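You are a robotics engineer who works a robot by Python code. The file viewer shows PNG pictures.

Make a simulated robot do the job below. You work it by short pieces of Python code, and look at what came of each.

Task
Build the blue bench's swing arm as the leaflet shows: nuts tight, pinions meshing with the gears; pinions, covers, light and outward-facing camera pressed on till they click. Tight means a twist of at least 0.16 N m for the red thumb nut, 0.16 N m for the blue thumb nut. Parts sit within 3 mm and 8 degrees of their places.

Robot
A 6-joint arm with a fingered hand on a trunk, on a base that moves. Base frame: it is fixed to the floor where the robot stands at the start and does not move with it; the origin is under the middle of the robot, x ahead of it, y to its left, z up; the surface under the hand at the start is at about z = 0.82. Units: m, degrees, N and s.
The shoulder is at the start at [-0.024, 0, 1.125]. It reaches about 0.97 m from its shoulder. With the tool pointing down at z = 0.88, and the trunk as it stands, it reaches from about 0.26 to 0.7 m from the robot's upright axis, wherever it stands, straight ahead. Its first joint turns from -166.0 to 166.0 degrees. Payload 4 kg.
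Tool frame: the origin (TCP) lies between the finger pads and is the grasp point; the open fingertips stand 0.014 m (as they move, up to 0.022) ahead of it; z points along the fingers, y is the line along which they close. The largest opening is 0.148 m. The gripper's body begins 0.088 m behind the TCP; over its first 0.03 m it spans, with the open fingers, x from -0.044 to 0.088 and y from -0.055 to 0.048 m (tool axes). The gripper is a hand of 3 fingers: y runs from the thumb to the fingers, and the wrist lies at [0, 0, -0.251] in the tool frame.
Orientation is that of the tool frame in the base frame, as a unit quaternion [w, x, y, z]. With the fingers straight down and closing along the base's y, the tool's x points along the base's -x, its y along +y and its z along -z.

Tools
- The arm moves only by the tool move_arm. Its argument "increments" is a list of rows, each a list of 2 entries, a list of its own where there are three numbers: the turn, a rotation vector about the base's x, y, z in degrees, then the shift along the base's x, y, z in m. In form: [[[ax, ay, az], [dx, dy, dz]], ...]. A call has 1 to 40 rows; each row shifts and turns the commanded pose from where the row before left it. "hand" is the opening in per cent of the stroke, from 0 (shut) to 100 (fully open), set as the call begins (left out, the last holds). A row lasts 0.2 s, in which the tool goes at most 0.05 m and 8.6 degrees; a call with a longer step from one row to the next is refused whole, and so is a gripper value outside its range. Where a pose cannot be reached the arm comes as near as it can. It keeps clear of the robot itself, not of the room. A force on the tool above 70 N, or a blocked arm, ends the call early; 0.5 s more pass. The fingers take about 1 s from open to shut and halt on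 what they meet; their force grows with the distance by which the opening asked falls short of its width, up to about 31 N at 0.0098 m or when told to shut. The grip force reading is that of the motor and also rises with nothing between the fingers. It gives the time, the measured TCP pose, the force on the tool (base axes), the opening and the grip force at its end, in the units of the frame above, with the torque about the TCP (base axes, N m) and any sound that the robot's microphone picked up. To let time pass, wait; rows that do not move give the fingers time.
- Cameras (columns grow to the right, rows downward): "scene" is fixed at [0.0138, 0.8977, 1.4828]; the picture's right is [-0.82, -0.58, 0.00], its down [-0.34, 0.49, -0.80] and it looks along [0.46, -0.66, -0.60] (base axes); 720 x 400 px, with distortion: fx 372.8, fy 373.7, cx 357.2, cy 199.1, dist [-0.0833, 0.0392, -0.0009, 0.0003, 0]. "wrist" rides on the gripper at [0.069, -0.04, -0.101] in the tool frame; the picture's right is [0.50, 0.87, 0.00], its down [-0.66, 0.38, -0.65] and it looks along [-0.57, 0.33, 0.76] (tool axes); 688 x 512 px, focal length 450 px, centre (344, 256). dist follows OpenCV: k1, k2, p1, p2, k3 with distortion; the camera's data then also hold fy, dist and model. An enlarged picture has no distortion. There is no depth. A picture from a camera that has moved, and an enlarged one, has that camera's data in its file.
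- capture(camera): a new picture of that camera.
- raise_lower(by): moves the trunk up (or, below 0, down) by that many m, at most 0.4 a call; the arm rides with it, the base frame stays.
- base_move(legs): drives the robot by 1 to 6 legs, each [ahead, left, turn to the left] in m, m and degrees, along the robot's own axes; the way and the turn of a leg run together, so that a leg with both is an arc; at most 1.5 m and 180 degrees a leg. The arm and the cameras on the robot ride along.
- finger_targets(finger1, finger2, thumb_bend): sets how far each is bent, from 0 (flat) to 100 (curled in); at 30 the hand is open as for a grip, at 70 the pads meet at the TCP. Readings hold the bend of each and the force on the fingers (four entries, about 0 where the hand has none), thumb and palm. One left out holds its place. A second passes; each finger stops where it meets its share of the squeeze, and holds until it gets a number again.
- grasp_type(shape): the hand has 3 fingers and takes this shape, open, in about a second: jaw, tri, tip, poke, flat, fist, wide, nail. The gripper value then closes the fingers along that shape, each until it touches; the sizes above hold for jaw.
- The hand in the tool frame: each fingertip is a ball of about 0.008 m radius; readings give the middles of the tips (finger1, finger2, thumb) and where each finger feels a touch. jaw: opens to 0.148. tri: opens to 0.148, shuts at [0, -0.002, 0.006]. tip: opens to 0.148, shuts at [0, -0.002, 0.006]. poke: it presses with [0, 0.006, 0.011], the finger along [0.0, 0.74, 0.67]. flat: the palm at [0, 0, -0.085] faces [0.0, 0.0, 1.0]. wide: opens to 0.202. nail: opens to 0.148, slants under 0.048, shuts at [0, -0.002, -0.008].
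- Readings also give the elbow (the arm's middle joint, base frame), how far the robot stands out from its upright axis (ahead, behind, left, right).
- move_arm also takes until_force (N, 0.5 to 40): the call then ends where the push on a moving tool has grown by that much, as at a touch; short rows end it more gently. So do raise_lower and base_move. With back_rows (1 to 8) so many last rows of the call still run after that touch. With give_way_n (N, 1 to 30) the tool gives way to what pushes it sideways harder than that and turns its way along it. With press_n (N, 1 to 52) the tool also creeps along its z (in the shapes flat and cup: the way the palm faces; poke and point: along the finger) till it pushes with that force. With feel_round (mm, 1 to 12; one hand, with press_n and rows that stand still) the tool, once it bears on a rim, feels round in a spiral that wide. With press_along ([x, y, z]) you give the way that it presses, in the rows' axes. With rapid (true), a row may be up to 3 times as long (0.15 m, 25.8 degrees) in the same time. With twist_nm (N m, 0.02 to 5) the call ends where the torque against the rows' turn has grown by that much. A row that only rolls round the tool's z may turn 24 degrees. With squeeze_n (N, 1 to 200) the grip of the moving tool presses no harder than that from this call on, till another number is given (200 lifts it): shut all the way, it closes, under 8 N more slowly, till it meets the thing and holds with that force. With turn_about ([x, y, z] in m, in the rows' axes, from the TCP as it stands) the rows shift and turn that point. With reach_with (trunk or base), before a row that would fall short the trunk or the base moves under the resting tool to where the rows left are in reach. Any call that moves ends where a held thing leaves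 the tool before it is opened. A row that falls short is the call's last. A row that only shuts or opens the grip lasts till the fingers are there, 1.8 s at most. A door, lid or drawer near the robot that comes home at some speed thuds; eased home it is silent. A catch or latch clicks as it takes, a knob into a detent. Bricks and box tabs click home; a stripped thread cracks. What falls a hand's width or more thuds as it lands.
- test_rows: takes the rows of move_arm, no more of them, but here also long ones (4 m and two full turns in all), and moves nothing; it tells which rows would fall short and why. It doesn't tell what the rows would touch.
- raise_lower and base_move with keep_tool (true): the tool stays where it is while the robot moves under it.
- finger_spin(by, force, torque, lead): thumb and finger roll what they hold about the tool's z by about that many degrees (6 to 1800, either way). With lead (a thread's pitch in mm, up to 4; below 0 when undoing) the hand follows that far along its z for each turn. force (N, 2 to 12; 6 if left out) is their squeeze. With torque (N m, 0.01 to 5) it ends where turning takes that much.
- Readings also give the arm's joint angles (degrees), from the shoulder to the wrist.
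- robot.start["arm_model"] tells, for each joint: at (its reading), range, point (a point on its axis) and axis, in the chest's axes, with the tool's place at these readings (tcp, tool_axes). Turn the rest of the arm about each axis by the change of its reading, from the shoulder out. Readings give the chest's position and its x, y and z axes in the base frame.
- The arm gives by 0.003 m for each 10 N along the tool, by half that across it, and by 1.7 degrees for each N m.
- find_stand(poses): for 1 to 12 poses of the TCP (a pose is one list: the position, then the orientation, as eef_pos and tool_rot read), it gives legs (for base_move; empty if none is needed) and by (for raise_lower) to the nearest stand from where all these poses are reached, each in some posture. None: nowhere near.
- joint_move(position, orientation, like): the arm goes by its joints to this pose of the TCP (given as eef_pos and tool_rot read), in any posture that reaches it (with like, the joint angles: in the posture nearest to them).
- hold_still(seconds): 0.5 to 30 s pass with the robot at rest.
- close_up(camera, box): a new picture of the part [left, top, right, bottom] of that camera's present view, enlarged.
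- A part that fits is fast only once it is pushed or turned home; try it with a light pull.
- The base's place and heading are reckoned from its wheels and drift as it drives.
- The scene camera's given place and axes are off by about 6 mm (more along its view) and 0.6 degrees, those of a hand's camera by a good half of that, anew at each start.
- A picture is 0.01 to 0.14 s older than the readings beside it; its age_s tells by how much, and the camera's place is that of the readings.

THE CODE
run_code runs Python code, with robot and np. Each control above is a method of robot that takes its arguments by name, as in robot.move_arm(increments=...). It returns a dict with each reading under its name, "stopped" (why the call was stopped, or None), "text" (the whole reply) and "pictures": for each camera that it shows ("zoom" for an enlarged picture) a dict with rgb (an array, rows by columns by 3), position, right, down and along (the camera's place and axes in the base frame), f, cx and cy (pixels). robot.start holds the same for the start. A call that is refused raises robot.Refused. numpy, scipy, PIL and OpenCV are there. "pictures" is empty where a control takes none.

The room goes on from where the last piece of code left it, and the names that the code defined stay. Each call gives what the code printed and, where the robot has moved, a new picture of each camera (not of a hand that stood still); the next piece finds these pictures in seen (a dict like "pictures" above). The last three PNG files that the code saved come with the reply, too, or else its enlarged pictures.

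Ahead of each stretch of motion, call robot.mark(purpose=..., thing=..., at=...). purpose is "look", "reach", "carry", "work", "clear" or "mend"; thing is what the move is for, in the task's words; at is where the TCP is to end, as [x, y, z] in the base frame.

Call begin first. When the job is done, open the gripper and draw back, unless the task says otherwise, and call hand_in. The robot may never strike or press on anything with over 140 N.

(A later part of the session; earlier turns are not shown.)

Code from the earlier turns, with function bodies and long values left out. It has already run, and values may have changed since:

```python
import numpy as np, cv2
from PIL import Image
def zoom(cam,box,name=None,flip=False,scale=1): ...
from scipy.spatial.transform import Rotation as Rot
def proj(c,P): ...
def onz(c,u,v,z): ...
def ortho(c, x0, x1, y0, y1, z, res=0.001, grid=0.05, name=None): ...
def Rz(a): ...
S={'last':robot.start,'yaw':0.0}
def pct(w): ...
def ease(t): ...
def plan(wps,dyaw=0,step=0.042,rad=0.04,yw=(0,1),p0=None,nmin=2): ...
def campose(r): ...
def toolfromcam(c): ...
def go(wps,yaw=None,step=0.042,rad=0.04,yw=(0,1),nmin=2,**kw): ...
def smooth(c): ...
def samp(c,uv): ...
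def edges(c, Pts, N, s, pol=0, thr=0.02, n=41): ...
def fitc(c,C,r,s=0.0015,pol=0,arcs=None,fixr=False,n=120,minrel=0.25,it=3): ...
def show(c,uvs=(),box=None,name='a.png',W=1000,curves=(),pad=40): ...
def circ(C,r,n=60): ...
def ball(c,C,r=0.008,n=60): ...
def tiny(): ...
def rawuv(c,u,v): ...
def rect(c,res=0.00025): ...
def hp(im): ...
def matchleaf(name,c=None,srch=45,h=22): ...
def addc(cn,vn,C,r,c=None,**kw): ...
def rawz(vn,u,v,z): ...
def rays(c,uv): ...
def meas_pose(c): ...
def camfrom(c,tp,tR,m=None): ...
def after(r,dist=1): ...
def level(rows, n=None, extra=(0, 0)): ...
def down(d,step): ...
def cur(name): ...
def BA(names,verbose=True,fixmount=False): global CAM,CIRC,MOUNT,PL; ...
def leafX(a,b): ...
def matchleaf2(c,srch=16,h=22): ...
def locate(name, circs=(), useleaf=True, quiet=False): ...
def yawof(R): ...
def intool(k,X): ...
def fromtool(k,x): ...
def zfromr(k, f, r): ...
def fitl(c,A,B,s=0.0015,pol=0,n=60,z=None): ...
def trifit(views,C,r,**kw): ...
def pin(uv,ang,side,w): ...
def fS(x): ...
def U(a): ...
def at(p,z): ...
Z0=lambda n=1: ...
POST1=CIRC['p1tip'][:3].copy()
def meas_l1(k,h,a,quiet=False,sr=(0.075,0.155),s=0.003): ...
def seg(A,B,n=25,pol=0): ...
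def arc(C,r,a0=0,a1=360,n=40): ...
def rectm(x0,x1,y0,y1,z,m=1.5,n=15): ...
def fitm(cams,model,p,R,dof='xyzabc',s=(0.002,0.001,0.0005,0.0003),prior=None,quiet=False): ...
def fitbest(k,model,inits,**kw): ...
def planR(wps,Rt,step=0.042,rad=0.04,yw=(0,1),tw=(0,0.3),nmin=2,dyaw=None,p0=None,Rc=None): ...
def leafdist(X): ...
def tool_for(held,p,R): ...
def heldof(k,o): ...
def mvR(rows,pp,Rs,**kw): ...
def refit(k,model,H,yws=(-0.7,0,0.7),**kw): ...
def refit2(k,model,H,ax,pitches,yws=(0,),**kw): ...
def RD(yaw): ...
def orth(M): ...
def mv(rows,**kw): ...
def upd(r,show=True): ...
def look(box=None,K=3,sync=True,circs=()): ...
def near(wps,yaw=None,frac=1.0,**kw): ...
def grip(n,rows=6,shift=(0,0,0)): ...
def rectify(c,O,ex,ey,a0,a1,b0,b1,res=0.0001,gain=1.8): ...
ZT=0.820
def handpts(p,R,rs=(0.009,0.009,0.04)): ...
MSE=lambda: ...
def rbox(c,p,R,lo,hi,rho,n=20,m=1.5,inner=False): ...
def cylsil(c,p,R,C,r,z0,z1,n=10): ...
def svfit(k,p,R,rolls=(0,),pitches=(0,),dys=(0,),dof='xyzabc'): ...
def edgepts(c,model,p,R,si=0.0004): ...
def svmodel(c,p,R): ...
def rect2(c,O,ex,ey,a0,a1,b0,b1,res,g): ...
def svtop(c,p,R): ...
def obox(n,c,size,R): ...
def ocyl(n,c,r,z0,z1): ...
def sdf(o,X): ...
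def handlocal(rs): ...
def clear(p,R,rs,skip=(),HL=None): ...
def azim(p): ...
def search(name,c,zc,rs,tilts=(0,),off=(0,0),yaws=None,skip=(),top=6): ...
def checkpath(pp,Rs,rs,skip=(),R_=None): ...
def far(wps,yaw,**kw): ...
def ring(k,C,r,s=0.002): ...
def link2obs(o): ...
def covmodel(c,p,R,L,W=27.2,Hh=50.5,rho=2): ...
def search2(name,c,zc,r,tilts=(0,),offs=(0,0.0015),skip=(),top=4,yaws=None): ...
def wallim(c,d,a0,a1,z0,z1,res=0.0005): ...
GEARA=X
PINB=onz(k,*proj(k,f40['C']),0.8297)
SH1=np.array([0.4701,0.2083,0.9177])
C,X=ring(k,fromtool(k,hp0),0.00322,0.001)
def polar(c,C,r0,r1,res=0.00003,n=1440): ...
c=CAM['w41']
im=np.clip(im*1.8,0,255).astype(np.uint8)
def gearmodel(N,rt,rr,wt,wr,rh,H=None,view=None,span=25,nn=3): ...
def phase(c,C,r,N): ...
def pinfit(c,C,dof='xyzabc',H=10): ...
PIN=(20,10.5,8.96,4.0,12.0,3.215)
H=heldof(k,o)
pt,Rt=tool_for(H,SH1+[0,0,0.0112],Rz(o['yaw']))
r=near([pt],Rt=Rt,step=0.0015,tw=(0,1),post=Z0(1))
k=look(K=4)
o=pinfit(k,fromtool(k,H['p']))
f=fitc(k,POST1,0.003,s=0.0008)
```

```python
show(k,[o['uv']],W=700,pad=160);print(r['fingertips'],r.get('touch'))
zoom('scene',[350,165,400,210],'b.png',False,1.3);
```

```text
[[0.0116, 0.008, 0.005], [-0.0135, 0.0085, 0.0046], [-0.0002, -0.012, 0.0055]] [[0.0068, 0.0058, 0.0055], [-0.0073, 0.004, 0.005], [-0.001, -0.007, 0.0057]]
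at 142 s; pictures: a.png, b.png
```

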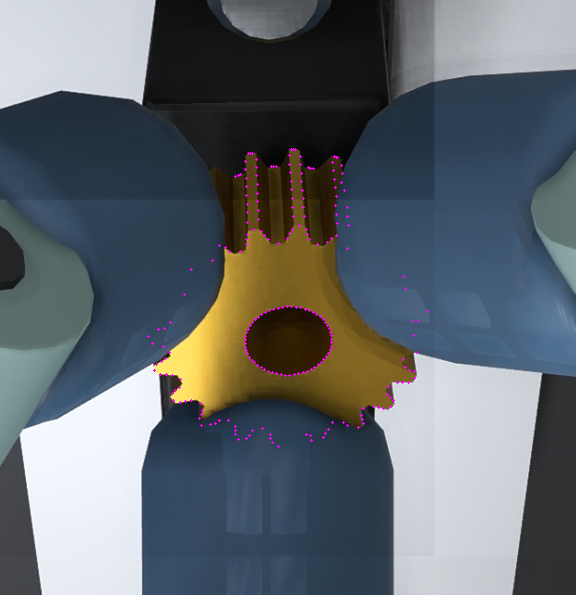

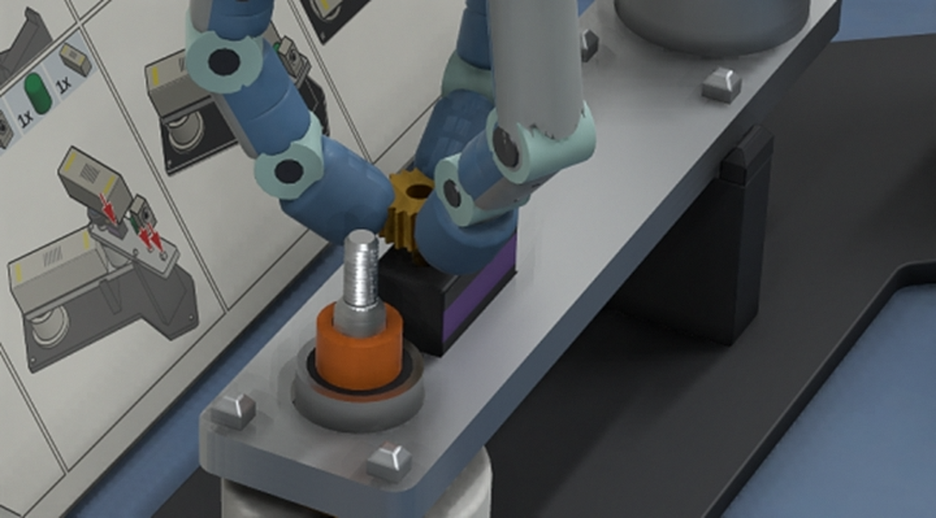

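```python
H=heldof(k,o)
r=mv([[[0,0,0],[-0.0007,-0.0002,0]],[[0,0,0],[-0.0007,-0.0002,-0.0002]]]+Z0(1))
k=look(K=4)
o=pinfit(k,fromtool(k,H['p']));print('bottom-shaft',((o['p']+o['R']@[0,0,-0.01]-SH1)*1e3).round(2))
```

```text
t 142.5 F [-0.2, 0.4, -1.4] M [0.0, 0.01, 0.01] op 0.0146 g 12.2 ff [10.0, 12.1, 9.2, 0.0] q [-2, 12, 130, -3, 30, 27] []
  aim [0.469  0.2088 0.9324] -112.82 | meas [0.4685 0.2097 0.9333] d mm [-0.5  0.9  0.9] yaw -112.82 tilt [-0.26 -1.09]
locate w45 leaf 29 shift [ 0.67 -0.08  0.13] [-0.   -0.03  0.02] rms 0.29 TCP [0.46915 0.20958 0.93342] tilt [-0.22 -1.09] yaw -112.80
  actual-command mm [0.1 0.  0.1]
fit p [0.47079 0.20923 0.92935] yaw 3.02 zaxis deg [2.2  0.45] inl 227 / 286 rms 0.050 sd [0.04 0.21 0.28 6.55 7.17 3.78]
{0: (60, -0.02), 1: (107, 0.0), 2: (60, 0.01)} in tool [0.39 1.63 4.06]
bottom-shaft [0.3  0.85 1.66]
at 143 s; pictures: scene, wrist, t.png
```

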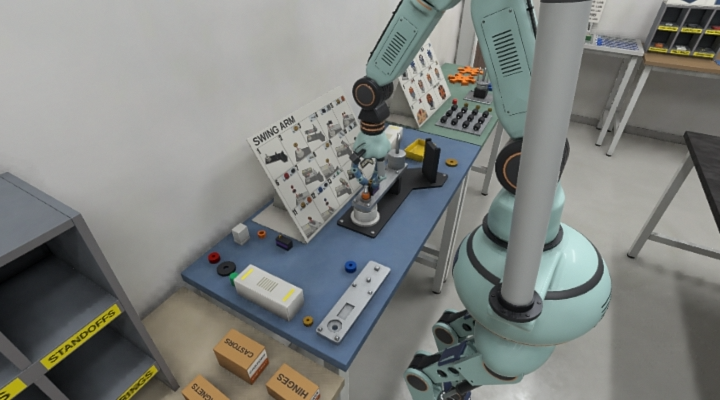

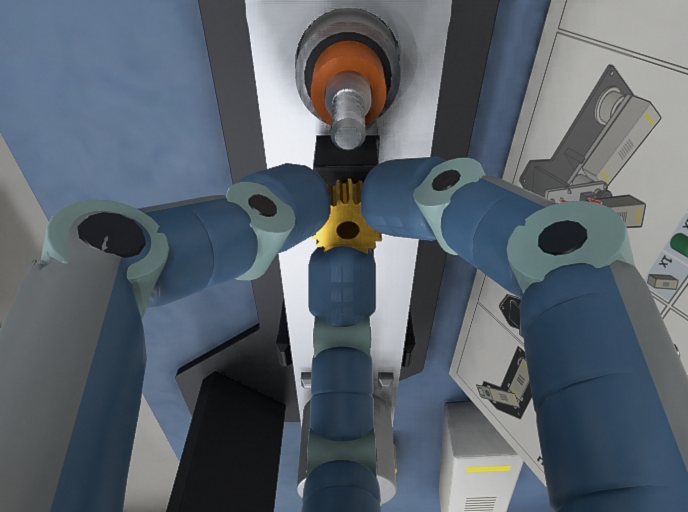

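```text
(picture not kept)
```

```python
r=mv([[[0,0,0],[-0.0003,-0.0007,-0.0005]]]+down(0.009,0.0008),until_force=3)
k=look(K=4)
o=pinfit(k,fromtool(k,H['p']));print('bottom-shaft',((o['p']+o['R']@[0,0,-0.01]-SH1)*1e3).round(2),r.get('touch'))
```

```text
t 145.8 F [0.3, 0.7, 0.9] M [0.03, 0.0, -0.01] op 0.0128 g 11.7 ff [9.8, 12.0, 8.7, 0.0] q [-2, 14, 130, -3, 29, 27] ['heard: snap', "stopped in row 13: the force on the tool changed by as much as was asked; the commanded pose now lies on the row's line, as far along as the tool got"]
  aim [0.4689 0.2089 0.9239] -112.8 | meas [0.4701 0.2082 0.9249] d mm [ 1.2 -0.7  1. ] yaw -112.82 tilt [-0.29 -1.12]
locate w46 leaf 25 shift [-0.3   0.8  -0.57] [0.02 0.01 0.02] rms 0.30 TCP [0.46978 0.20896 0.92435] tilt [-0.3 -1.1] yaw -112.80
  actual-command mm [-0.3  0.8 -0.6]
fit p [0.4712  0.20863 0.92009] yaw 5.94 zaxis deg [0.13 0.52] inl 224 / 286 rms 0.052 sd [0.04 0.19 0.26 6.97 7.2  4.21]
{0: (60, -0.02), 1: (99, -0.01), 2: (65, 0.0)} in tool [0.33 1.43 4.25]
bottom-shaft [ 1.08  0.24 -7.61] [[0.0072, 0.0061, 0.0053], [-0.0079, 0.0062, 0.0049], [-0.0008, -0.0067, 0.0059]]
at 146 s; pictures: scene, wrist, t.png
```

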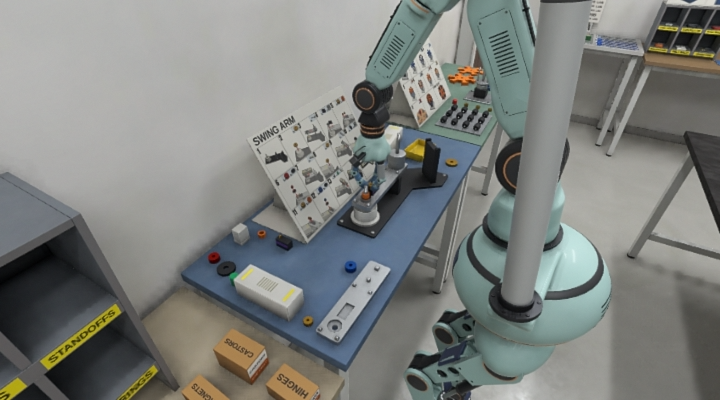

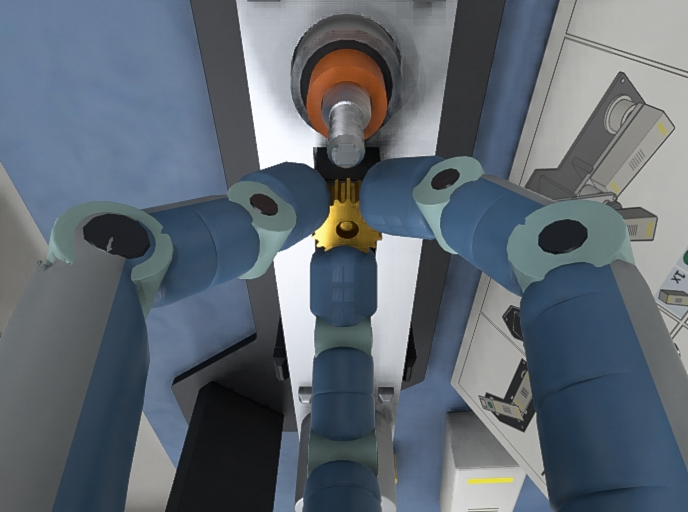

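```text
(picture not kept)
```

```python
robot.mark(purpose='work',thing='press the first pinion home',at=list(S['cmd']))
r=mv(down(0.004,0.0008),until_force=8)
k=look(K=4)
o=pinfit(k,fromtool(k,H['p']));print('bottom-shaft',((o['p']+o['R']@[0,0,-0.01]-SH1)*1e3).round(2),r.get('touch'))
```

```text
t 147.0 F [0.6, 0.3, 5.6] M [0.01, 0.01, 0.01] op 0.0134 g 12.4 ff [12.6, 13.3, 9.4, 0.1] q [-2, 14, 130, -3, 29, 27] []
  aim [0.4698 0.209  0.9203] -112.8 | meas [0.4702 0.2087 0.9237] d mm [ 0.5 -0.3  3.3] yaw -112.73 tilt [-0.13 -1.01]
locate w47 leaf 25 shift [-0.67 -0.03  0.13] [-0.03 -0.   -0.05] rms 0.29 TCP [0.46957 0.20867 0.9238 ] tilt [-0.13 -1.04] yaw -112.77
  actual-command mm [-0.4  0.3  3.1]
fit p [0.47099 0.20829 0.92012] yaw 6.09 zaxis deg [-0.05  0.59] inl 228 / 286 rms 0.052 sd [0.04 0.2  0.26 7.02 7.48 4.1 ]
{0: (60, -0.02), 1: (103, 0.0), 2: (65, 0.0)} in tool [0.27 1.44 3.68]
bottom-shaft [ 0.9  -0.11 -7.58] [[0.0081, 0.006, 0.0073], [-0.0084, 0.0058, 0.0061], [-0.0015, -0.0071, 0.0055]]
at 147 s; pictures: scene, wrist, t.png
```

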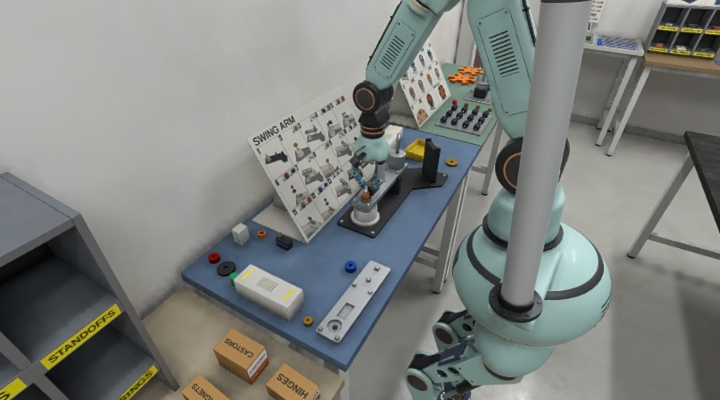

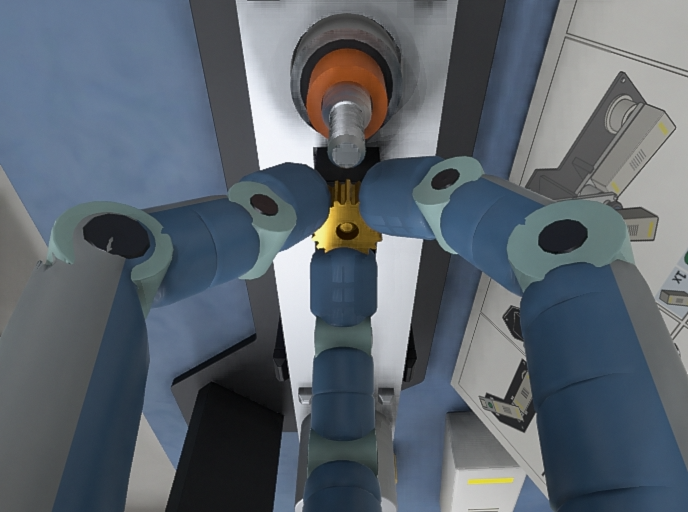

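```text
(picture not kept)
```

```python
robot.mark(purpose='clear',thing='first pinion',at=[0.47,0.209,0.957])
r=near([S['cmd']+[0,0,0.003],at(S['cmd'],0.957)],pre=1,hand=pct(0.030),step=0.02,rad=0.001)
k=look(K=4)
P1=pinfit(k,[0.471,0.2083,0.9201],dof='xyzc')
f=fitc(k,POST1,0.003,s=0.0008);print('post tip seen',((f['C']-POST1)*1e3).round(2),f['r'],'centre distance',np.linalg.norm((P1['p']-POST1)[:2]))
ocyl('pin1',P1['p'],0.0105,0.91,0.9201)
robot.mark(purpose='reach',thing='gear for the base post',at=list(at(GEARA,0.835)))
r=far([at(S['tc'],0.975),[0.52,0.50,0.975],at(GEARA,0.93),at(GEARA,0.868)],-71,rad=0.06,hand=pct(0.053),rs=0.035,skip=('gearA',),need=0.005,yw=(0.1,0.7))
k=look(K=4)
C,X=ring(k,GEARA,0.0063,0.0025)
ortho(k,0.595,0.655,0.565,0.625,GEARA[2],0.00008,name='a.png',grid=0.01);
```

```text
t 149.1 F [0.5, 0.0, -0.4] M [0.04, -0.02, 0.02] op 0.0322 g 0.1 ff [0.0, 0.1, 0.0, 0.0] q [-2, 9, 129, -2, 34, 27] []
  aim [0.4696 0.2087 0.957 ] -112.77 | meas [0.4684 0.2091 0.9549] d mm [-1.1  0.4 -2.1] yaw -112.69 tilt [-0.27 -1.06]
locate w48 leaf 47 shift [-0.27 -0.21 -0.39] [ 0.01 -0.02 -0.06] rms 0.30 TCP [0.46816 0.2089  0.95454] tilt [-0.25 -1.06] yaw -112.75
  actual-command mm [-1.7  0.4 -0.3]
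fit p [0.47103 0.20823 0.92055] yaw 5.78 zaxis deg [0. 0.] inl 285 / 286 rms 0.031 sd [0.03 0.18 0.3  1.74]
{0: (60, -0.02), 1: (159, -0.01), 2: (66, 0.02)} in tool [ 1.12  2.8  33.98]
post tip seen [ 0.06 -0.1   0.  ] 0.0029658943441199467 centre distance 0.03160600297520871
  path clearance ((0.0177, 'light', 'f2'), 16) of 16 rows; end (0.0177, 'light', 'f2')
t 152.8 F [0.3, 0.4, 0.4] M [0.0, -0.04, 0.02] op 0.0524 g 0.0 ff [0.0, 0.0, 0.1, 0.0] q [-37, 55, 62, -6, 57, 21] []
  aim [0.624  0.5958 0.868 ] -70.96 | meas [0.624  0.5952 0.8684] d mm [-0.  -0.6  0.4] yaw -71.36 tilt [-0.07 -0.23]
locate w49 leaf 0 shift [0. 0. 0.] [0. 0. 0.] rms 0.00 TCP [0.62401 0.59525 0.86839] tilt [-0.07 -0.23] yaw -71.36
  actual-command mm [-0.  -0.6  0.4]
  ring at [0.62525 0.59519 0.82687] r 6.37 n 105 | by size [0.62461 0.59576 0.8284 ] | in tool [-0.31  1.26 41.52] [ 0.43  0.84 39.99]
at 153 s; pictures: scene, wrist, t.png, a.png
```

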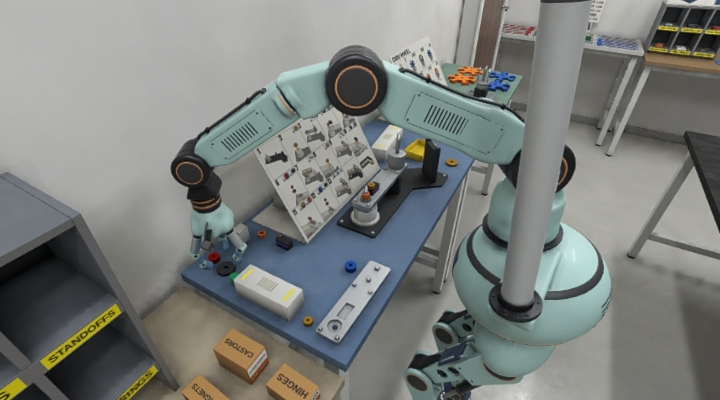

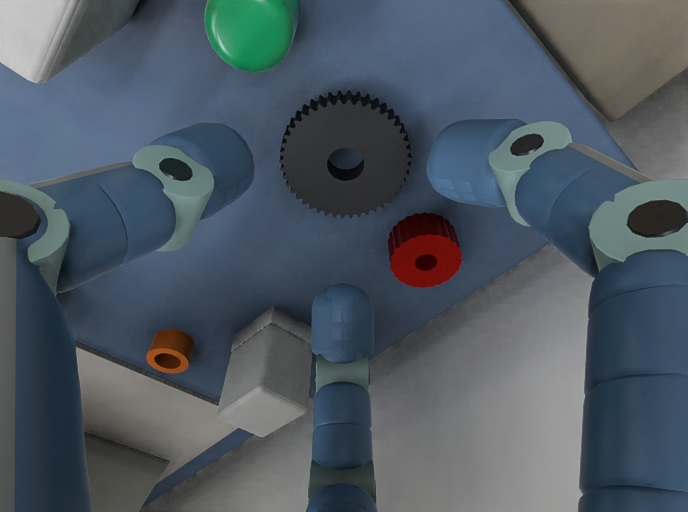

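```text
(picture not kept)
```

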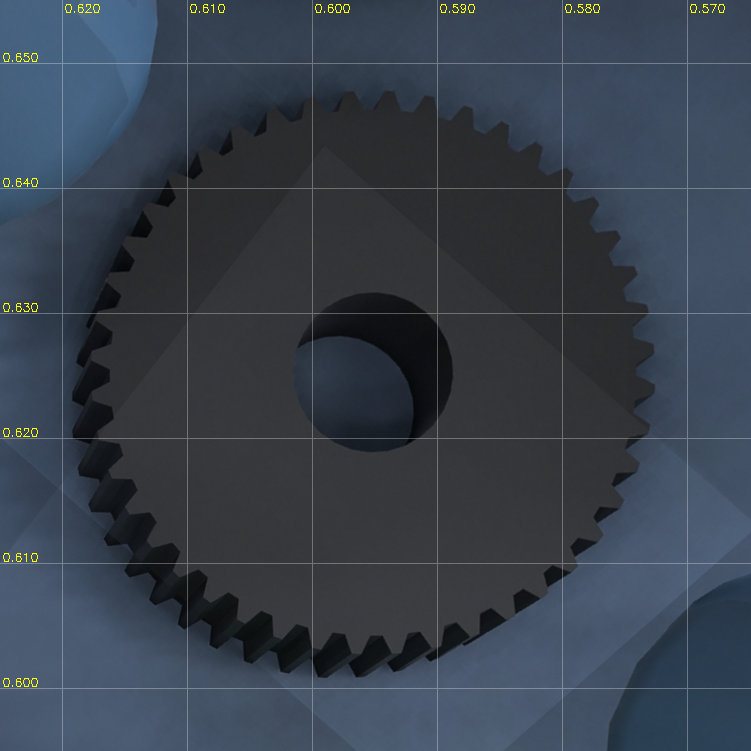

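```python
GEARA=onz(k,*proj(k,C),0.8278);f=fitc(k,GEARA,0.0063,s=0.0005);GEARA=f['C'];print(f['r'])
im=polar(k,GEARA,0.0195,0.024,n=2880);g=im[60:95].astype(float).mean((0,2));F=np.abs(np.fft.rfft(g-g.mean()));print(np.argsort(-F[20:70])[:3]+20)
im=np.clip(im*2.2,0,255).astype(np.uint8)
for rr in (20,21,22,23): q=int((24-rr)/0.03);cv2.line(im,(2300,q),(2330,q),(255,0,0),1);cv2.line(im,(1100,q),(1130,q),(255,0,0),1)
Image.fromarray(np.vstack([im[:,2280:2680],im[:,880:1280]])).resize((1200,600)).save('a.png')
r=near([at(GEARA,0.855),at(GEARA,0.839)],step=0.006,rad=0.004,post=down(0.006,0.001),until_force=3);print(r.get('touch'))
k=look(box=[115,85,573,426])
C,X=ring(k,GEARA,0.0063,0.002);e=intool(k,C)
if np.hypot(*e[:2])<0.003 and r['stopped']: r=grip(8,6)
```

```text
0.006327681450036829
[43 44 45]
t 156.0 F [0.9, 0.0, 0.4] M [0.01, -0.03, -0.01] op 0.0536 g 0.1 ff [0.4, 0.0, 0.0, 0.0] q [-37, 58, 61, -6, 55, 21] ["stopped in row 13: the force on the tool changed by as much as was asked; the commanded pose now lies on the row's line, as far along as the tool got"]
  aim [0.6249 0.5955 0.833 ] -71.36 | meas [0.6253 0.5965 0.8354] d mm [0.4 0.9 2.4] yaw -71.40 tilt [-0.13 -0.16]
[[0.0295, 0.0168, 0.0151], None, None]
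locate w50 leaf 0 shift [0. 0. 0.] [0. 0. 0.] rms 0.00 TCP [0.62526 0.59647 0.8354 ] tilt [-0.13 -0.16] yaw -71.40
  actual-command mm [0. 0. 0.]
  ring at [0.62487 0.59465 0.8278 ] r 6.34 n 103 | by size [0.62455 0.59495 0.82838] | in tool [-1.58 -0.93  7.6 ] [-1.2  -1.14  7.02]
t 158.1 F [-0.4, 0.0, 0.6] M [0.01, 0.0, 0.0] op 0.0377 g 8.8 ff [6.2, 5.8, 5.9, 0.0] q [-37, 58, 61, -6, 55, 21] ['mean force: [-0.1, 0.07, 0.83]']
  aim [0.6253 0.5965 0.8354] -71.4 | meas [0.6253 0.5965 0.8356] d mm [0.  0.  0.2] yaw -71.39 tilt [-0.08 -0.22]
  tips [[0.0215, 0.0124, 0.0064], [-0.0243, 0.014, 0.005], [-0.0004, -0.0255, 0.0051]] [[0.0166, 0.0101, 0.0079], [-0.0195, 0.0114, 0.0082], [-0.0009, -0.02, 0.0081]]
at 158 s; pictures: scene, wrist, a.png, t.png
```

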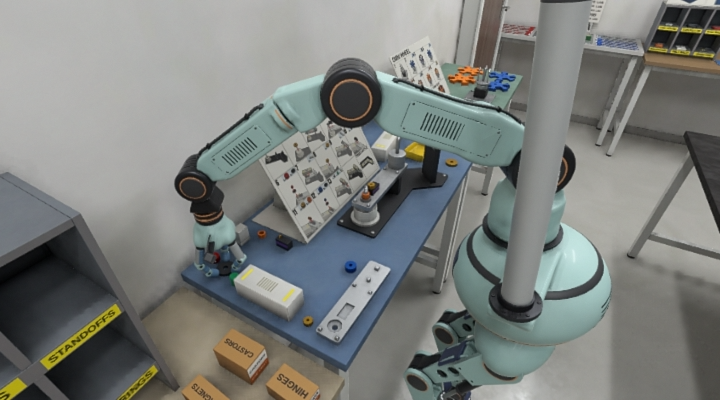

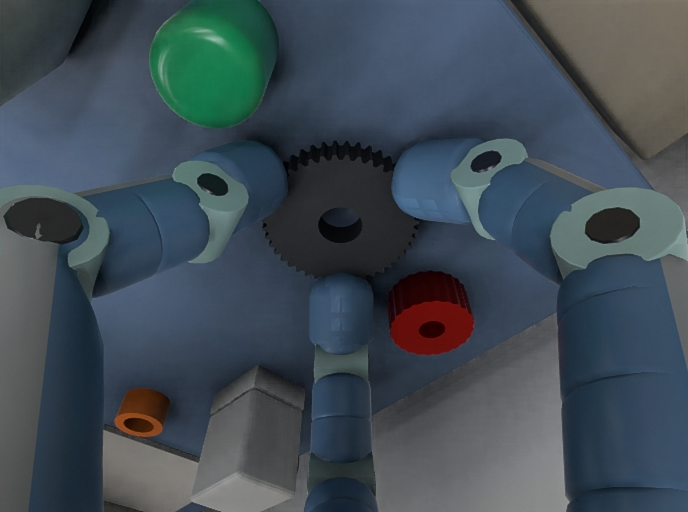

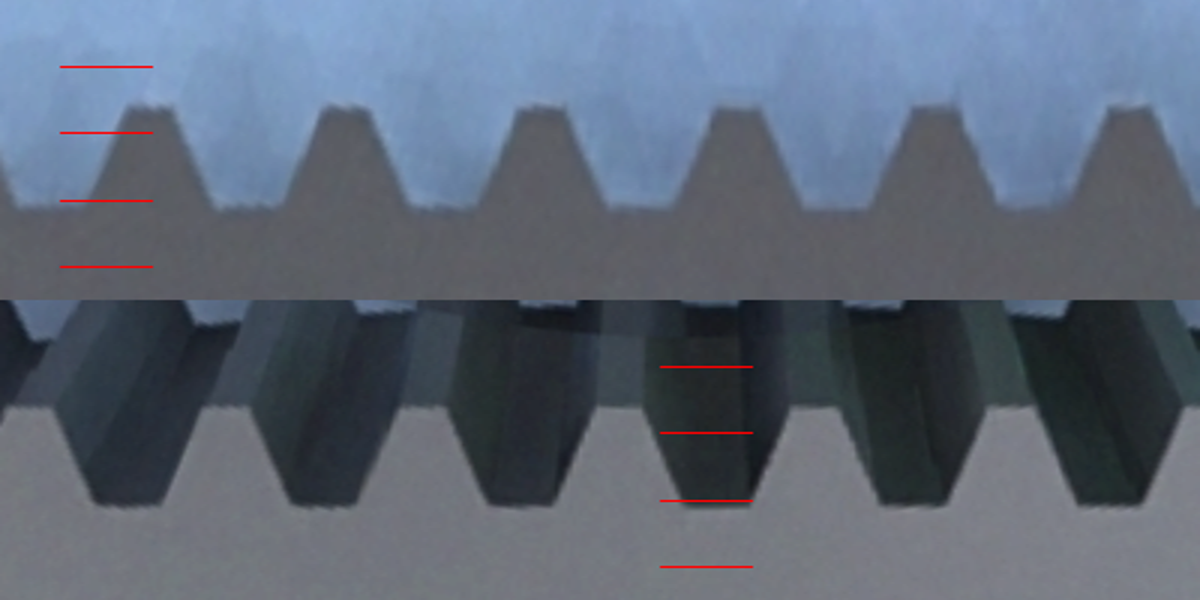

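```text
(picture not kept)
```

```python
GEAR=(44,22.4,20.9,2.0,5.4,6.33)
def gearfit(c,C,dof='xyzabc',H=8):
    f=fitc(c,C,0.0063,s=0.001,pol=1);ph=phase(c,f['C'],0.0218,44);best=None
    for dp in (0,4.09,2,-2):
        for dz in (0,-0.001,0.001):
            Cc=onz(c,*proj(c,f['C']),f['C'][2]+dz)
            o=fitm(c,gearmodel(*GEAR),Cc,Rz(ph+dp),dof='xyzc',s=(0.0004,0.0003,0.0002),quiet=True)
            if best is None or len(o['uv'])>len(best['uv']):best=o
    o=fitm(c,gearmodel(*GEAR),best['p'],best['R'],dof=dof,s=(0.0004,0.0003,0.0002),quiet=True);v=np.degrees(np.arctan2(*(c['p']-f['C'])[1::-1]))-o['yaw']
    o=fitm(c,gearmodel(*GEAR,H=H,view=v),o['p'],o['R'],dof=dof,s=(0.0003,0.0002,0.00015));print(o['res'],'in tool',(intool(c,o['p'])*1e3).round(2));return o
o=gearfit(CAM['w50'],C)
k=look(box=[230,120,460,300],K=4);o=gearfit(k,fromtool(k,[-0.001,0,0.0076]))
robot.mark(purpose='carry',thing='gear onto the base post',at=list(at(POST1,0.925)))
r=near([S['cmd']+[0,0,0.010]],step=0.004,post=Z0(2));print(r['fingertips'],r.get('touch'))
k=look(box=[230,120,460,300],K=4);o=gearfit(k,fromtool(k,[-0.001,0,0.008]))
```

```text
fit p [0.62463 0.59487 0.82823] yaw 4.76 zaxis deg [ 0.03 -0.02] inl 540 / 544 rms 0.034 sd [0.06 0.06 0.11 1.78 1.92 0.77]
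{0: (60, 0.02), 1: (349, -0.01), 2: (131, 0.01)} in tool [-1.3  -1.08  7.17]
locate w51 leaf 0 shift [0. 0. 0.] [0. 0. 0.] rms 0.00 TCP [0.62526 0.59647 0.83557] tilt [-0.08 -0.22] yaw -71.39
  actual-command mm [0.  0.  0.2]
fit p [0.62594 0.59506 0.82814] yaw 2.83 zaxis deg [-0.03 -0.04] inl 473 / 544 rms 0.044 sd [0.06 0.05 0.11 1.99 2.05 0.84]
{0: (60, 0.0), 1: (284, -0.01), 2: (129, 0.02)} in tool [-1.53  0.21  7.43]
t 159.4 F [-0.3, -0.6, -0.9] M [0.0, -0.01, 0.0] op 0.0364 g 7.9 ff [5.3, 4.2, 5.1, 0.0] q [-37, 57, 61, -6, 56, 22] ['mean force: [-0.06, 0.3, -0.21]']
  aim [0.6253 0.5965 0.8456] -71.39 | meas [0.6248 0.5973 0.8447] d mm [-0.4  0.8 -0.9] yaw -71.39 tilt [-0.15 -0.23]
[[0.02, 0.0118, 0.0051], [-0.0218, 0.0125, 0.005], [0.0, -0.0251, 0.0058]] [[0.0145, 0.0101, 0.0068], [-0.0226, 0.0083, 0.0132], [0.0006, -0.0205, 0.0074]]
locate w52 leaf 0 shift [0. 0. 0.] [0. 0. 0.] rms 0.00 TCP [0.62485 0.5973  0.84466] tilt [-0.15 -0.23] yaw -71.39
  actual-command mm [-0.4  0.8 -0.8]
fit p [0.6245  0.59639 0.83725] yaw 3.56 zaxis deg [-0.37  0.15] inl 311 / 544 rms 0.076 sd [0.11 0.11 0.22 4.85 4.8  1.68]
{0: (33, -0.0), 1: (193, -0.01), 2: (85, 0.0)} in tool [-0.73 -0.59  7.42]
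at 159 s; pictures: scene, wrist, t.png
```

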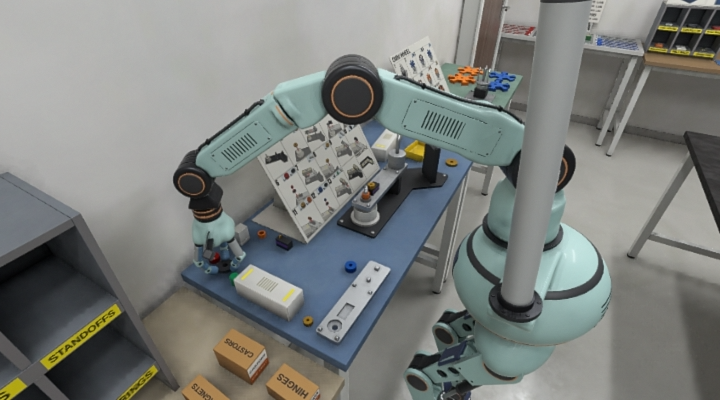

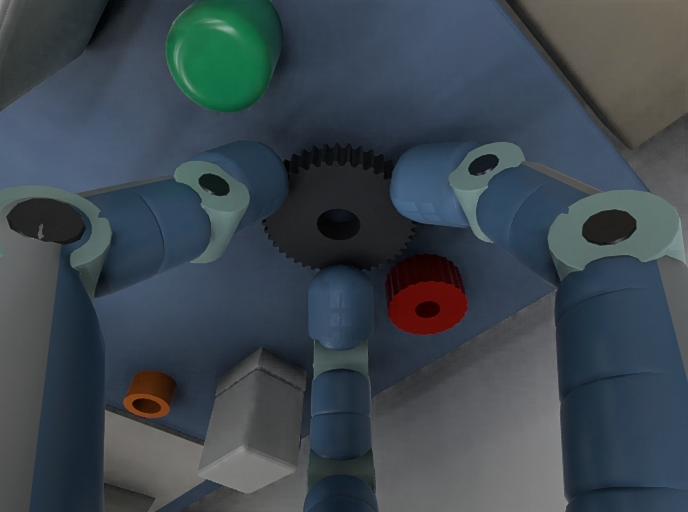

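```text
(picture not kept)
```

```python
zoom('scene',[190,235,255,290],'b.png',False,1.3);
best=None
for a in (6,9,12,15,18):
    for dz in (0.008,0.009,0.010):
        for ph in (0,2,4,6):
            Rr=Rot.from_rotvec(np.radians(a)*U(-41.4+90)).as_matrix()@Rz(ph);Cc=onz(k,*proj(k,o['p']),k['Tp'][2]-dz)
            oo=fitm(k,gearmodel(*GEAR),Cc,Rr,s=(0.0008,0.0004,0.0002),quiet=True)
            if best is None or len(oo['uv'])>len(best['uv']):best=oo
oo=fitm(k,gearmodel(*GEAR),best['p'],best['R'],s=(0.0003,0.0002));print(intool(k,oo['p']))
```

```text
fit p [0.62583 0.59495 0.83564] yaw 0.85 zaxis deg [ 4.23 -6.38] inl 317 / 412 rms 0.037 sd [0.07 0.07 0.14 1.75 1.85 0.88]
[-0.00251588  0.00021187  0.00903297]
at 159 s; pictures: b.png
```

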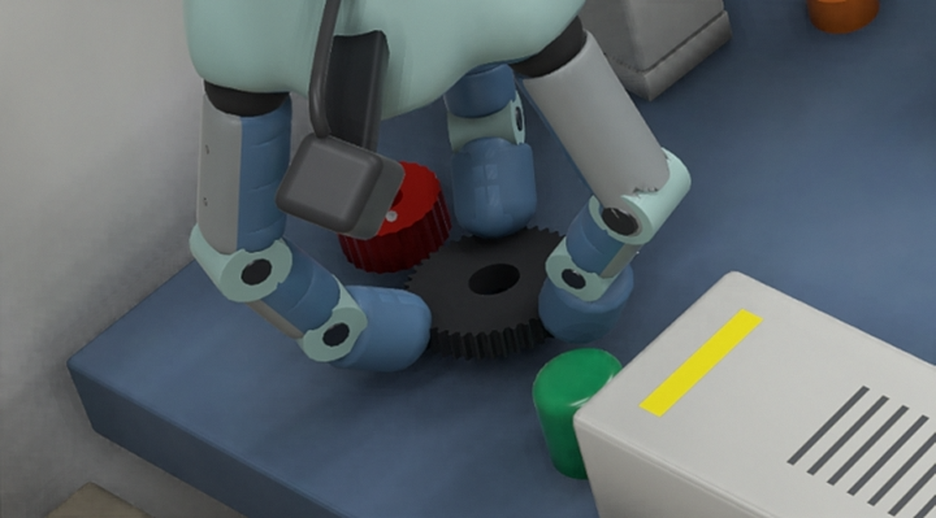

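```python
robot.mark(purpose='mend',thing='gear, new deeper grip',at=list(at(GEARA,0.833)))
r=mv(down(0.006,0.002))
r=mv([[[0,0,0],[0.0005,-0.001,0]]]+Z0(1),hand=pct(0.051))
r=mv(down(0.003,0.0015)+Z0(5),press_n=11);print(r['fingertips'],r.get('touch'))
k=look(box=[230,120,460,300],K=4);o=gearfit(k,[0.6255,0.595,0.8282])
```

```text
t 160.5 F [0.2, 0.6, 4.4] M [-0.01, 0.03, 0.01] op 0.021 g 0.1 ff [0.4, 1.4, 2.4, 0.0] q [-37, 57, 61, -6, 56, 22] ['stopped in row 3: the held thing left the tool; the commanded pose is now the measured one']
  aim [0.6248 0.5973 0.8387] -71.39 | meas [0.6242 0.5971 0.8421] d mm [-0.7 -0.2  3.4] yaw -71.38 tilt [-0.05 -0.16]
t 161.4 F [-2.0, -0.2, 0.2] M [0.0, -0.03, 0.02] op 0.0624 g 0.1 ff [0.0, 0.0, 0.2, 0.1] q [-37, 58, 61, -6, 56, 21] []
  aim [0.6247 0.5961 0.8421] -71.38 | meas [0.6247 0.5958 0.8404] d mm [ 0.  -0.2 -1.7] yaw -71.34 tilt [-0.13 -0.28]
t 163.1 F [-3.5, 0.4, 12.6] M [-0.12, 0.36, -0.05] op 0.0511 g 0.0 ff [0.0, 0.1, 13.4, 0.0] q [-37, 58, 60, -5, 56, 21] ['mean force: [-2.98, -0.35, 11.28]']
  aim [0.6247 0.596  0.8386] -71.37 | meas [0.6233 0.5955 0.8396] d mm [-1.4 -0.5  1.1] yaw -71.35 tilt [-0.69 -0.32]
[[0.0286, 0.0175, 0.0068], [-0.0302, 0.0168, 0.0059], [0.0003, -0.0333, 0.0066]] [None, None, [-0.0005, -0.0326, 0.0125]]
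locate w53 leaf 0 shift [0. 0. 0.] [0. 0. 0.] rms 0.00 TCP [0.62326 0.59552 0.83962] tilt [-0.69 -0.32] yaw -71.35
  actual-command mm [0. 0. 0.]
fit p [0.62401 0.59619 0.82957] yaw 3.68 zaxis deg [ 1.39 -0.02] inl 176 / 544 rms 0.073 sd [0.14 0.13 0.29 7.51 4.82 2.25]
{0: (24, 0.02), 1: (93, -0.0), 2: (59, -0.05)} in tool [ 0.4   1.05 10.03]
at 163 s; pictures: scene, wrist, t.png
```

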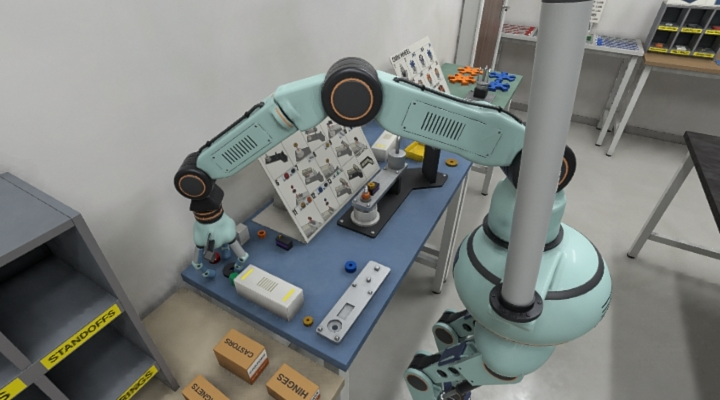

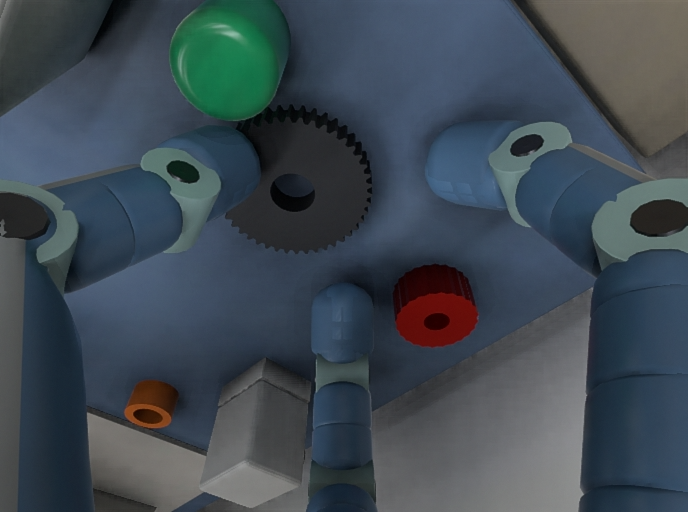

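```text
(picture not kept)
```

```python
r=near([S['cmd']+[0,0,0.009]],step=0.004,Rt=RD(-71.4))
k=look(K=3);C=onz(k,*rawuv(k,293,186),0.828);C,X=ring(k,C,0.0063,0.004);o=gearfit(k,C,dof='xyzc');GEARA=o['p']
f=fitc(k,[0.566,0.606,ZT+0.027],0.009,s=0.003);print('light',f['C'],f['r'],f['n'])
ortho(k,0.54,0.70,0.55,0.66,0.8282,0.0002,name='a.png',grid=0.01);
```

```text
t 164.1 F [0.6, -0.2, 0.2] M [0.02, -0.03, 0.02] op 0.0517 g 0.1 ff [0.0, 0.0, 0.0, 0.0] q [-37, 57, 62, -6, 54, 22] []
  aim [0.6233 0.5955 0.8486] -71.4 | meas [0.625  0.5965 0.8436] d mm [ 1.8  0.9 -5.1] yaw -71.40 tilt [0.47 0.29]
locate w54 leaf 0 shift [0. 0. 0.] [0. 0. 0.] rms 0.00 TCP [0.62504 0.59645 0.84356] tilt [0.47 0.29] yaw -71.40
  actual-command mm [ 1.8  0.9 -5.1]
  ring at [0.61081 0.58996 0.828  ] r 6.34 n 102 | by size [0.61056 0.59029 0.82866] | in tool [ -1.65 -15.7   15.41] [ -1.25 -15.82  14.75]
fit p [0.61067 0.59016 0.82839] yaw 6.48 zaxis deg [0. 0.] inl 486 / 544 rms 0.039 sd [0.04 0.04 0.09 0.64]
{0: (60, 0.01), 1: (297, -0.01), 2: (129, 0.01)} in tool [ -1.41 -15.76  15.02]
light [0.57527377 0.60807825 0.847     ] 0.008308472254544043 45
at 164 s; pictures: scene, wrist, t.png, a.png
```

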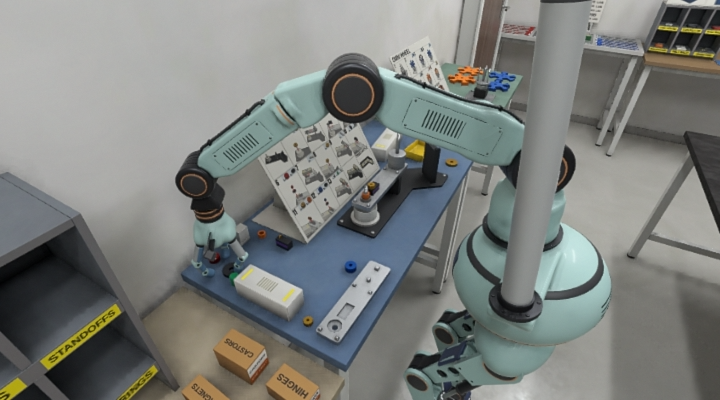

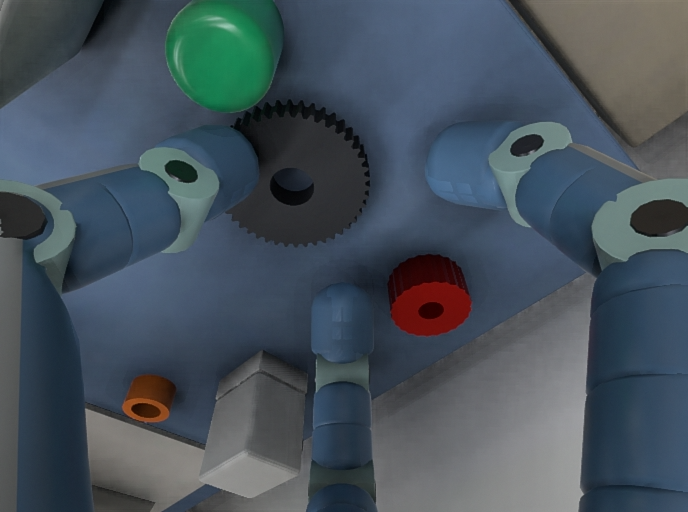

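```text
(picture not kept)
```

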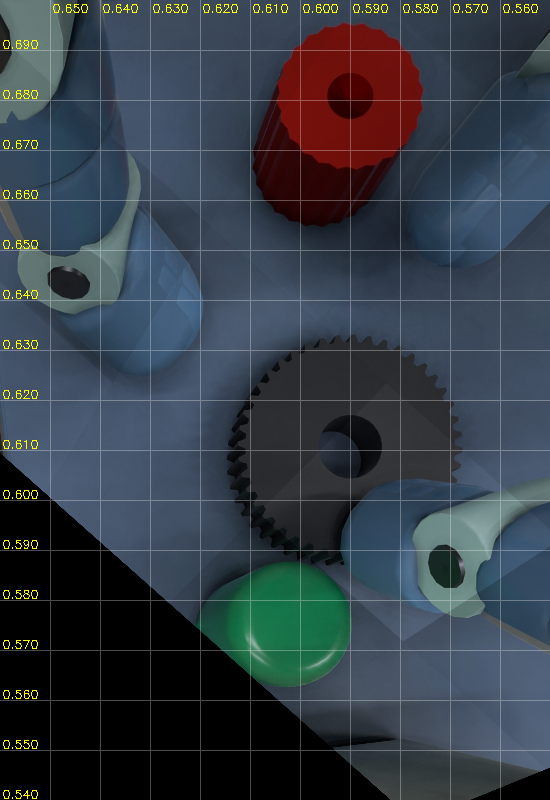

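```python
ocyl('light',[0.574,0.610],0.0102,ZT,ZT+0.028);ocyl('gearA',GEARA,0.0224,ZT,ZT+0.0085)
search2('gearA',GEARA,ZT+0.007,0.0345,(0,),offs=(0,),yaws=range(-80,-40,5),top=8)
S['tc']=S['cmd'].copy();S['tR']=S['Rm'].copy()
r=near([S['cmd']+[0,0,0.004],at(GEARA,0.8476),at(GEARA,0.840)],yaw=-62,step=0.006,rad=0.003,yw=(0.1,0.8),tw=(0,0.8),hand=pct(0.053))
k=look(box=[115,85,573,426]);o=gearfit(k,GEARA,dof='xyzc');print(r['finger forces'],r['fingertips'])
```

```text
gearA tilt 0 [((0.0094, 'red', 'f1'), -55, 0, 0, 0), ((0.0067, 'cover2', 'f2'), -60, 0, 0, 0), ((0.0061, 'red', 'f1'), -50, 0, 0, 0), ((0.0032, 'red', 'f1'), -45, 0, 0, 0), ((0.0019, 'cover2', 'f2'), -65, 0, 0, 0), ((-0.0023, 'cover2', 'f2'), -70, 0, 0, 0), ((-0.0047, 'cover2', 'f2'), -75, 0, 0, 0), ((-0.0051, 'cover2', 'f2'), -80, 0, 0, 0)]
t 165.6 F [0.5, 0.0, 0.4] M [0.01, 0.02, -0.02] op 0.0526 g 0.1 ff [0.0, 0.1, 0.0, 0.1] q [-37, 55, 66, -6, 52, 13] []
  aim [0.6107 0.5902 0.84  ] -62.0 | meas [0.6103 0.5905 0.8389] d mm [-0.4  0.4 -1.1] yaw -61.98 tilt [-0.17 -0.15]
locate w55 leaf 0 shift [0. 0. 0.] [0. 0. 0.] rms 0.00 TCP [0.6103  0.59053 0.83885] tilt [-0.17 -0.15] yaw -61.98
  actual-command mm [-0.4  0.4 -1.1]
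fit p [0.60965 0.58969 0.82829] yaw 6.57 zaxis deg [0. 0.] inl 491 / 544 rms 0.035 sd [0.05 0.03 0.08 0.58]
{0: (60, 0.01), 1: (351, -0.01), 2: (80, 0.01)} in tool [-0.43 -0.93 10.56]
[0.0, 0.1, 0.0, 0.0, 0.0, 0.1] [[0.0286, 0.0175, 0.0068], [-0.0302, 0.0168, 0.0059], [0.0002, -0.034, 0.0061]]
at 166 s; pictures: scene, wrist, t.png
```

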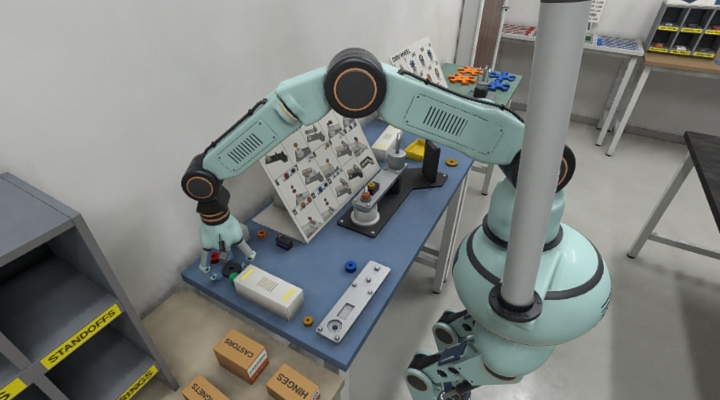

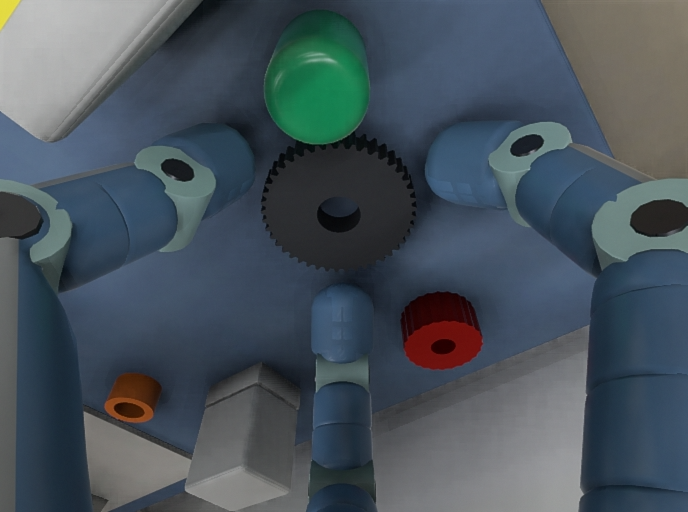

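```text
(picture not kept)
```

```python
r=mv([[[0,0,0],[-0.0004,-0.0005,-0.0015]],[[0,0,0],[0,0,-0.0015]]]+Z0(4),press_n=11);print(r['fingertips'],r.get('touch'))
k=look(box=[230,120,460,300],K=4);o=gearfit(k,o['p'],dof='xyzc')
```

```text
t 167.0 F [-0.3, -1.0, 12.1] M [-0.03, 0.08, -0.01] op 0.0527 g 0.1 ff [3.9, 2.8, 5.1, 0.0] q [-37, 56, 66, -6, 52, 13] ['mean force: [-0.04, -0.8, 12.76]']
  aim [0.6099 0.59   0.8359] -61.98 | meas [0.6105 0.5917 0.8339] d mm [ 0.6  1.6 -1.9] yaw -62.10 tilt [0.1  0.02]
[[0.0286, 0.0175, 0.0068], [-0.0289, 0.0176, 0.006], [0.0002, -0.034, 0.0061]] [[0.0292, 0.0159, 0.0152], [-0.0296, 0.0164, 0.0151], [-0.0004, -0.0374, 0.0146]]
locate w56 leaf 0 shift [0. 0. 0.] [0. 0. 0.] rms 0.00 TCP [0.61054 0.59165 0.83392] tilt [0.1  0.02] yaw -62.10
  actual-command mm [0. 0. 0.]
fit p [0.60943 0.59085 0.8275 ] yaw 6.51 zaxis deg [0. 0.] inl 483 / 544 rms 0.035 sd [0.05 0.03 0.08 0.56]
{0: (60, 0.01), 1: (348, -0.0), 2: (75, -0.0)} in tool [-0.19 -1.37  6.42]
at 167 s; pictures: scene, wrist, t.png
```

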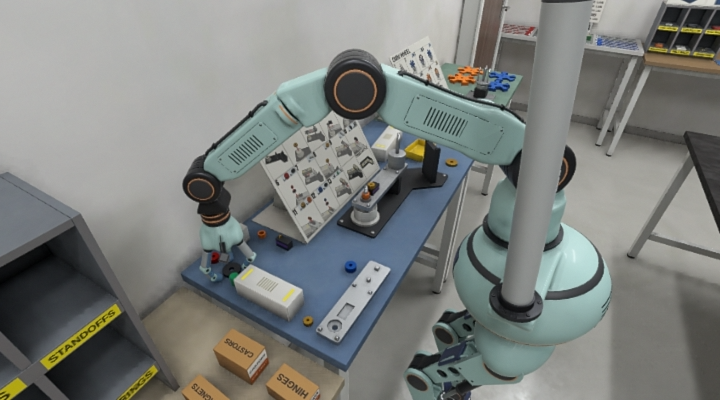

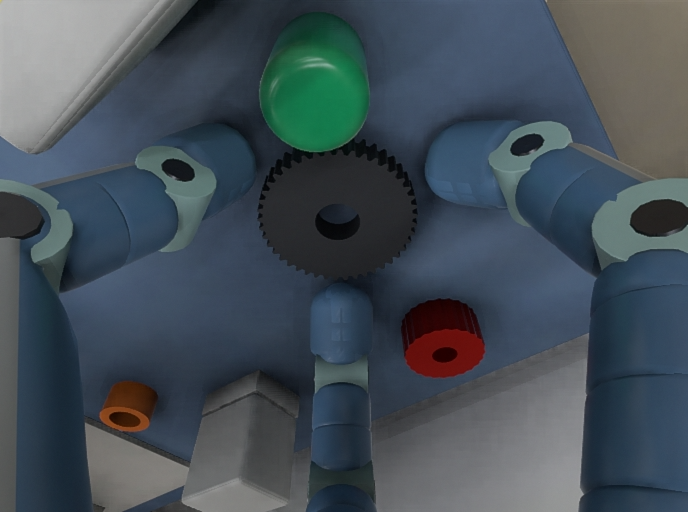

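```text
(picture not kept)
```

```python
r=mv(Z0(7),hand=0,squeeze_n=12,press_n=14);print(r['fingertips'],r.get('touch'))
k=look(box=[230,120,460,300],K=4);o=gearfit(k,fromtool(k,[0,0,0.0063]))
```

```text
t 168.6 F [-2.7, -1.5, 12.1] M [-0.09, 0.21, -0.01] op 0.0402 g 12.1 ff [10.3, 11.1, 17.2, 0.0] q [-37, 56, 66, -6, 52, 13] ['mean force: [-2.41, -1.4, 13.49]']
  aim [0.6105 0.5917 0.8339] -62.1 | meas [0.6102 0.5896 0.8343] d mm [-0.3 -2.1  0.4] yaw -62.08 tilt [-0.13 -0.22]
[[0.0229, 0.0121, 0.0048], [-0.0208, 0.0125, 0.0053], [0.0003, -0.0287, 0.0046]] [[0.0173, 0.0101, 0.0066], [-0.0167, 0.0102, 0.0065], [-0.0004, -0.0253, 0.0099]]
locate w57 leaf 0 shift [0. 0. 0.] [0. 0. 0.] rms 0.00 TCP [0.6102  0.58955 0.8343 ] tilt [-0.13 -0.22] yaw -62.08
  actual-command mm [0. 0. 0.]
fit p [0.60722 0.58944 0.8284 ] yaw 2.90 zaxis deg [-0.05  0.03] inl 369 / 544 rms 0.045 sd [0.07 0.05 0.12 2.2  2.2  1.02]
{0: (60, 0.0), 1: (259, -0.0), 2: (50, 0.0)} in tool [ 1.31 -2.67  5.9 ]
at 169 s; pictures: scene, wrist, t.png
```

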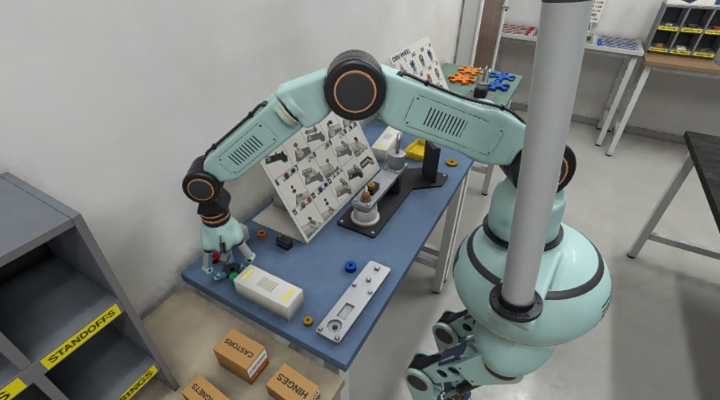

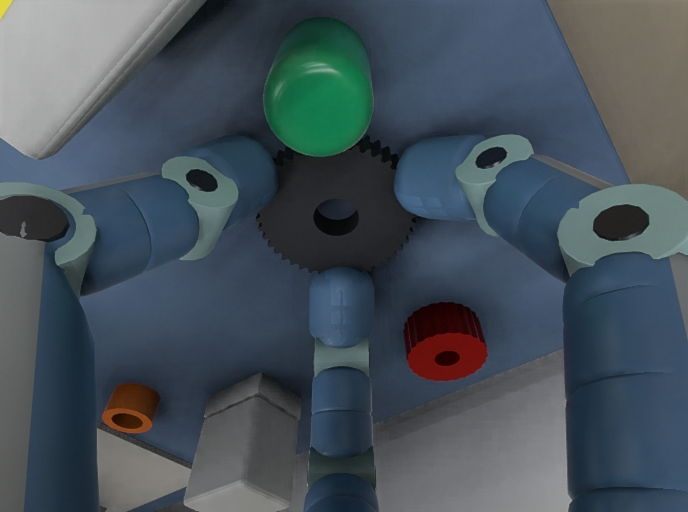

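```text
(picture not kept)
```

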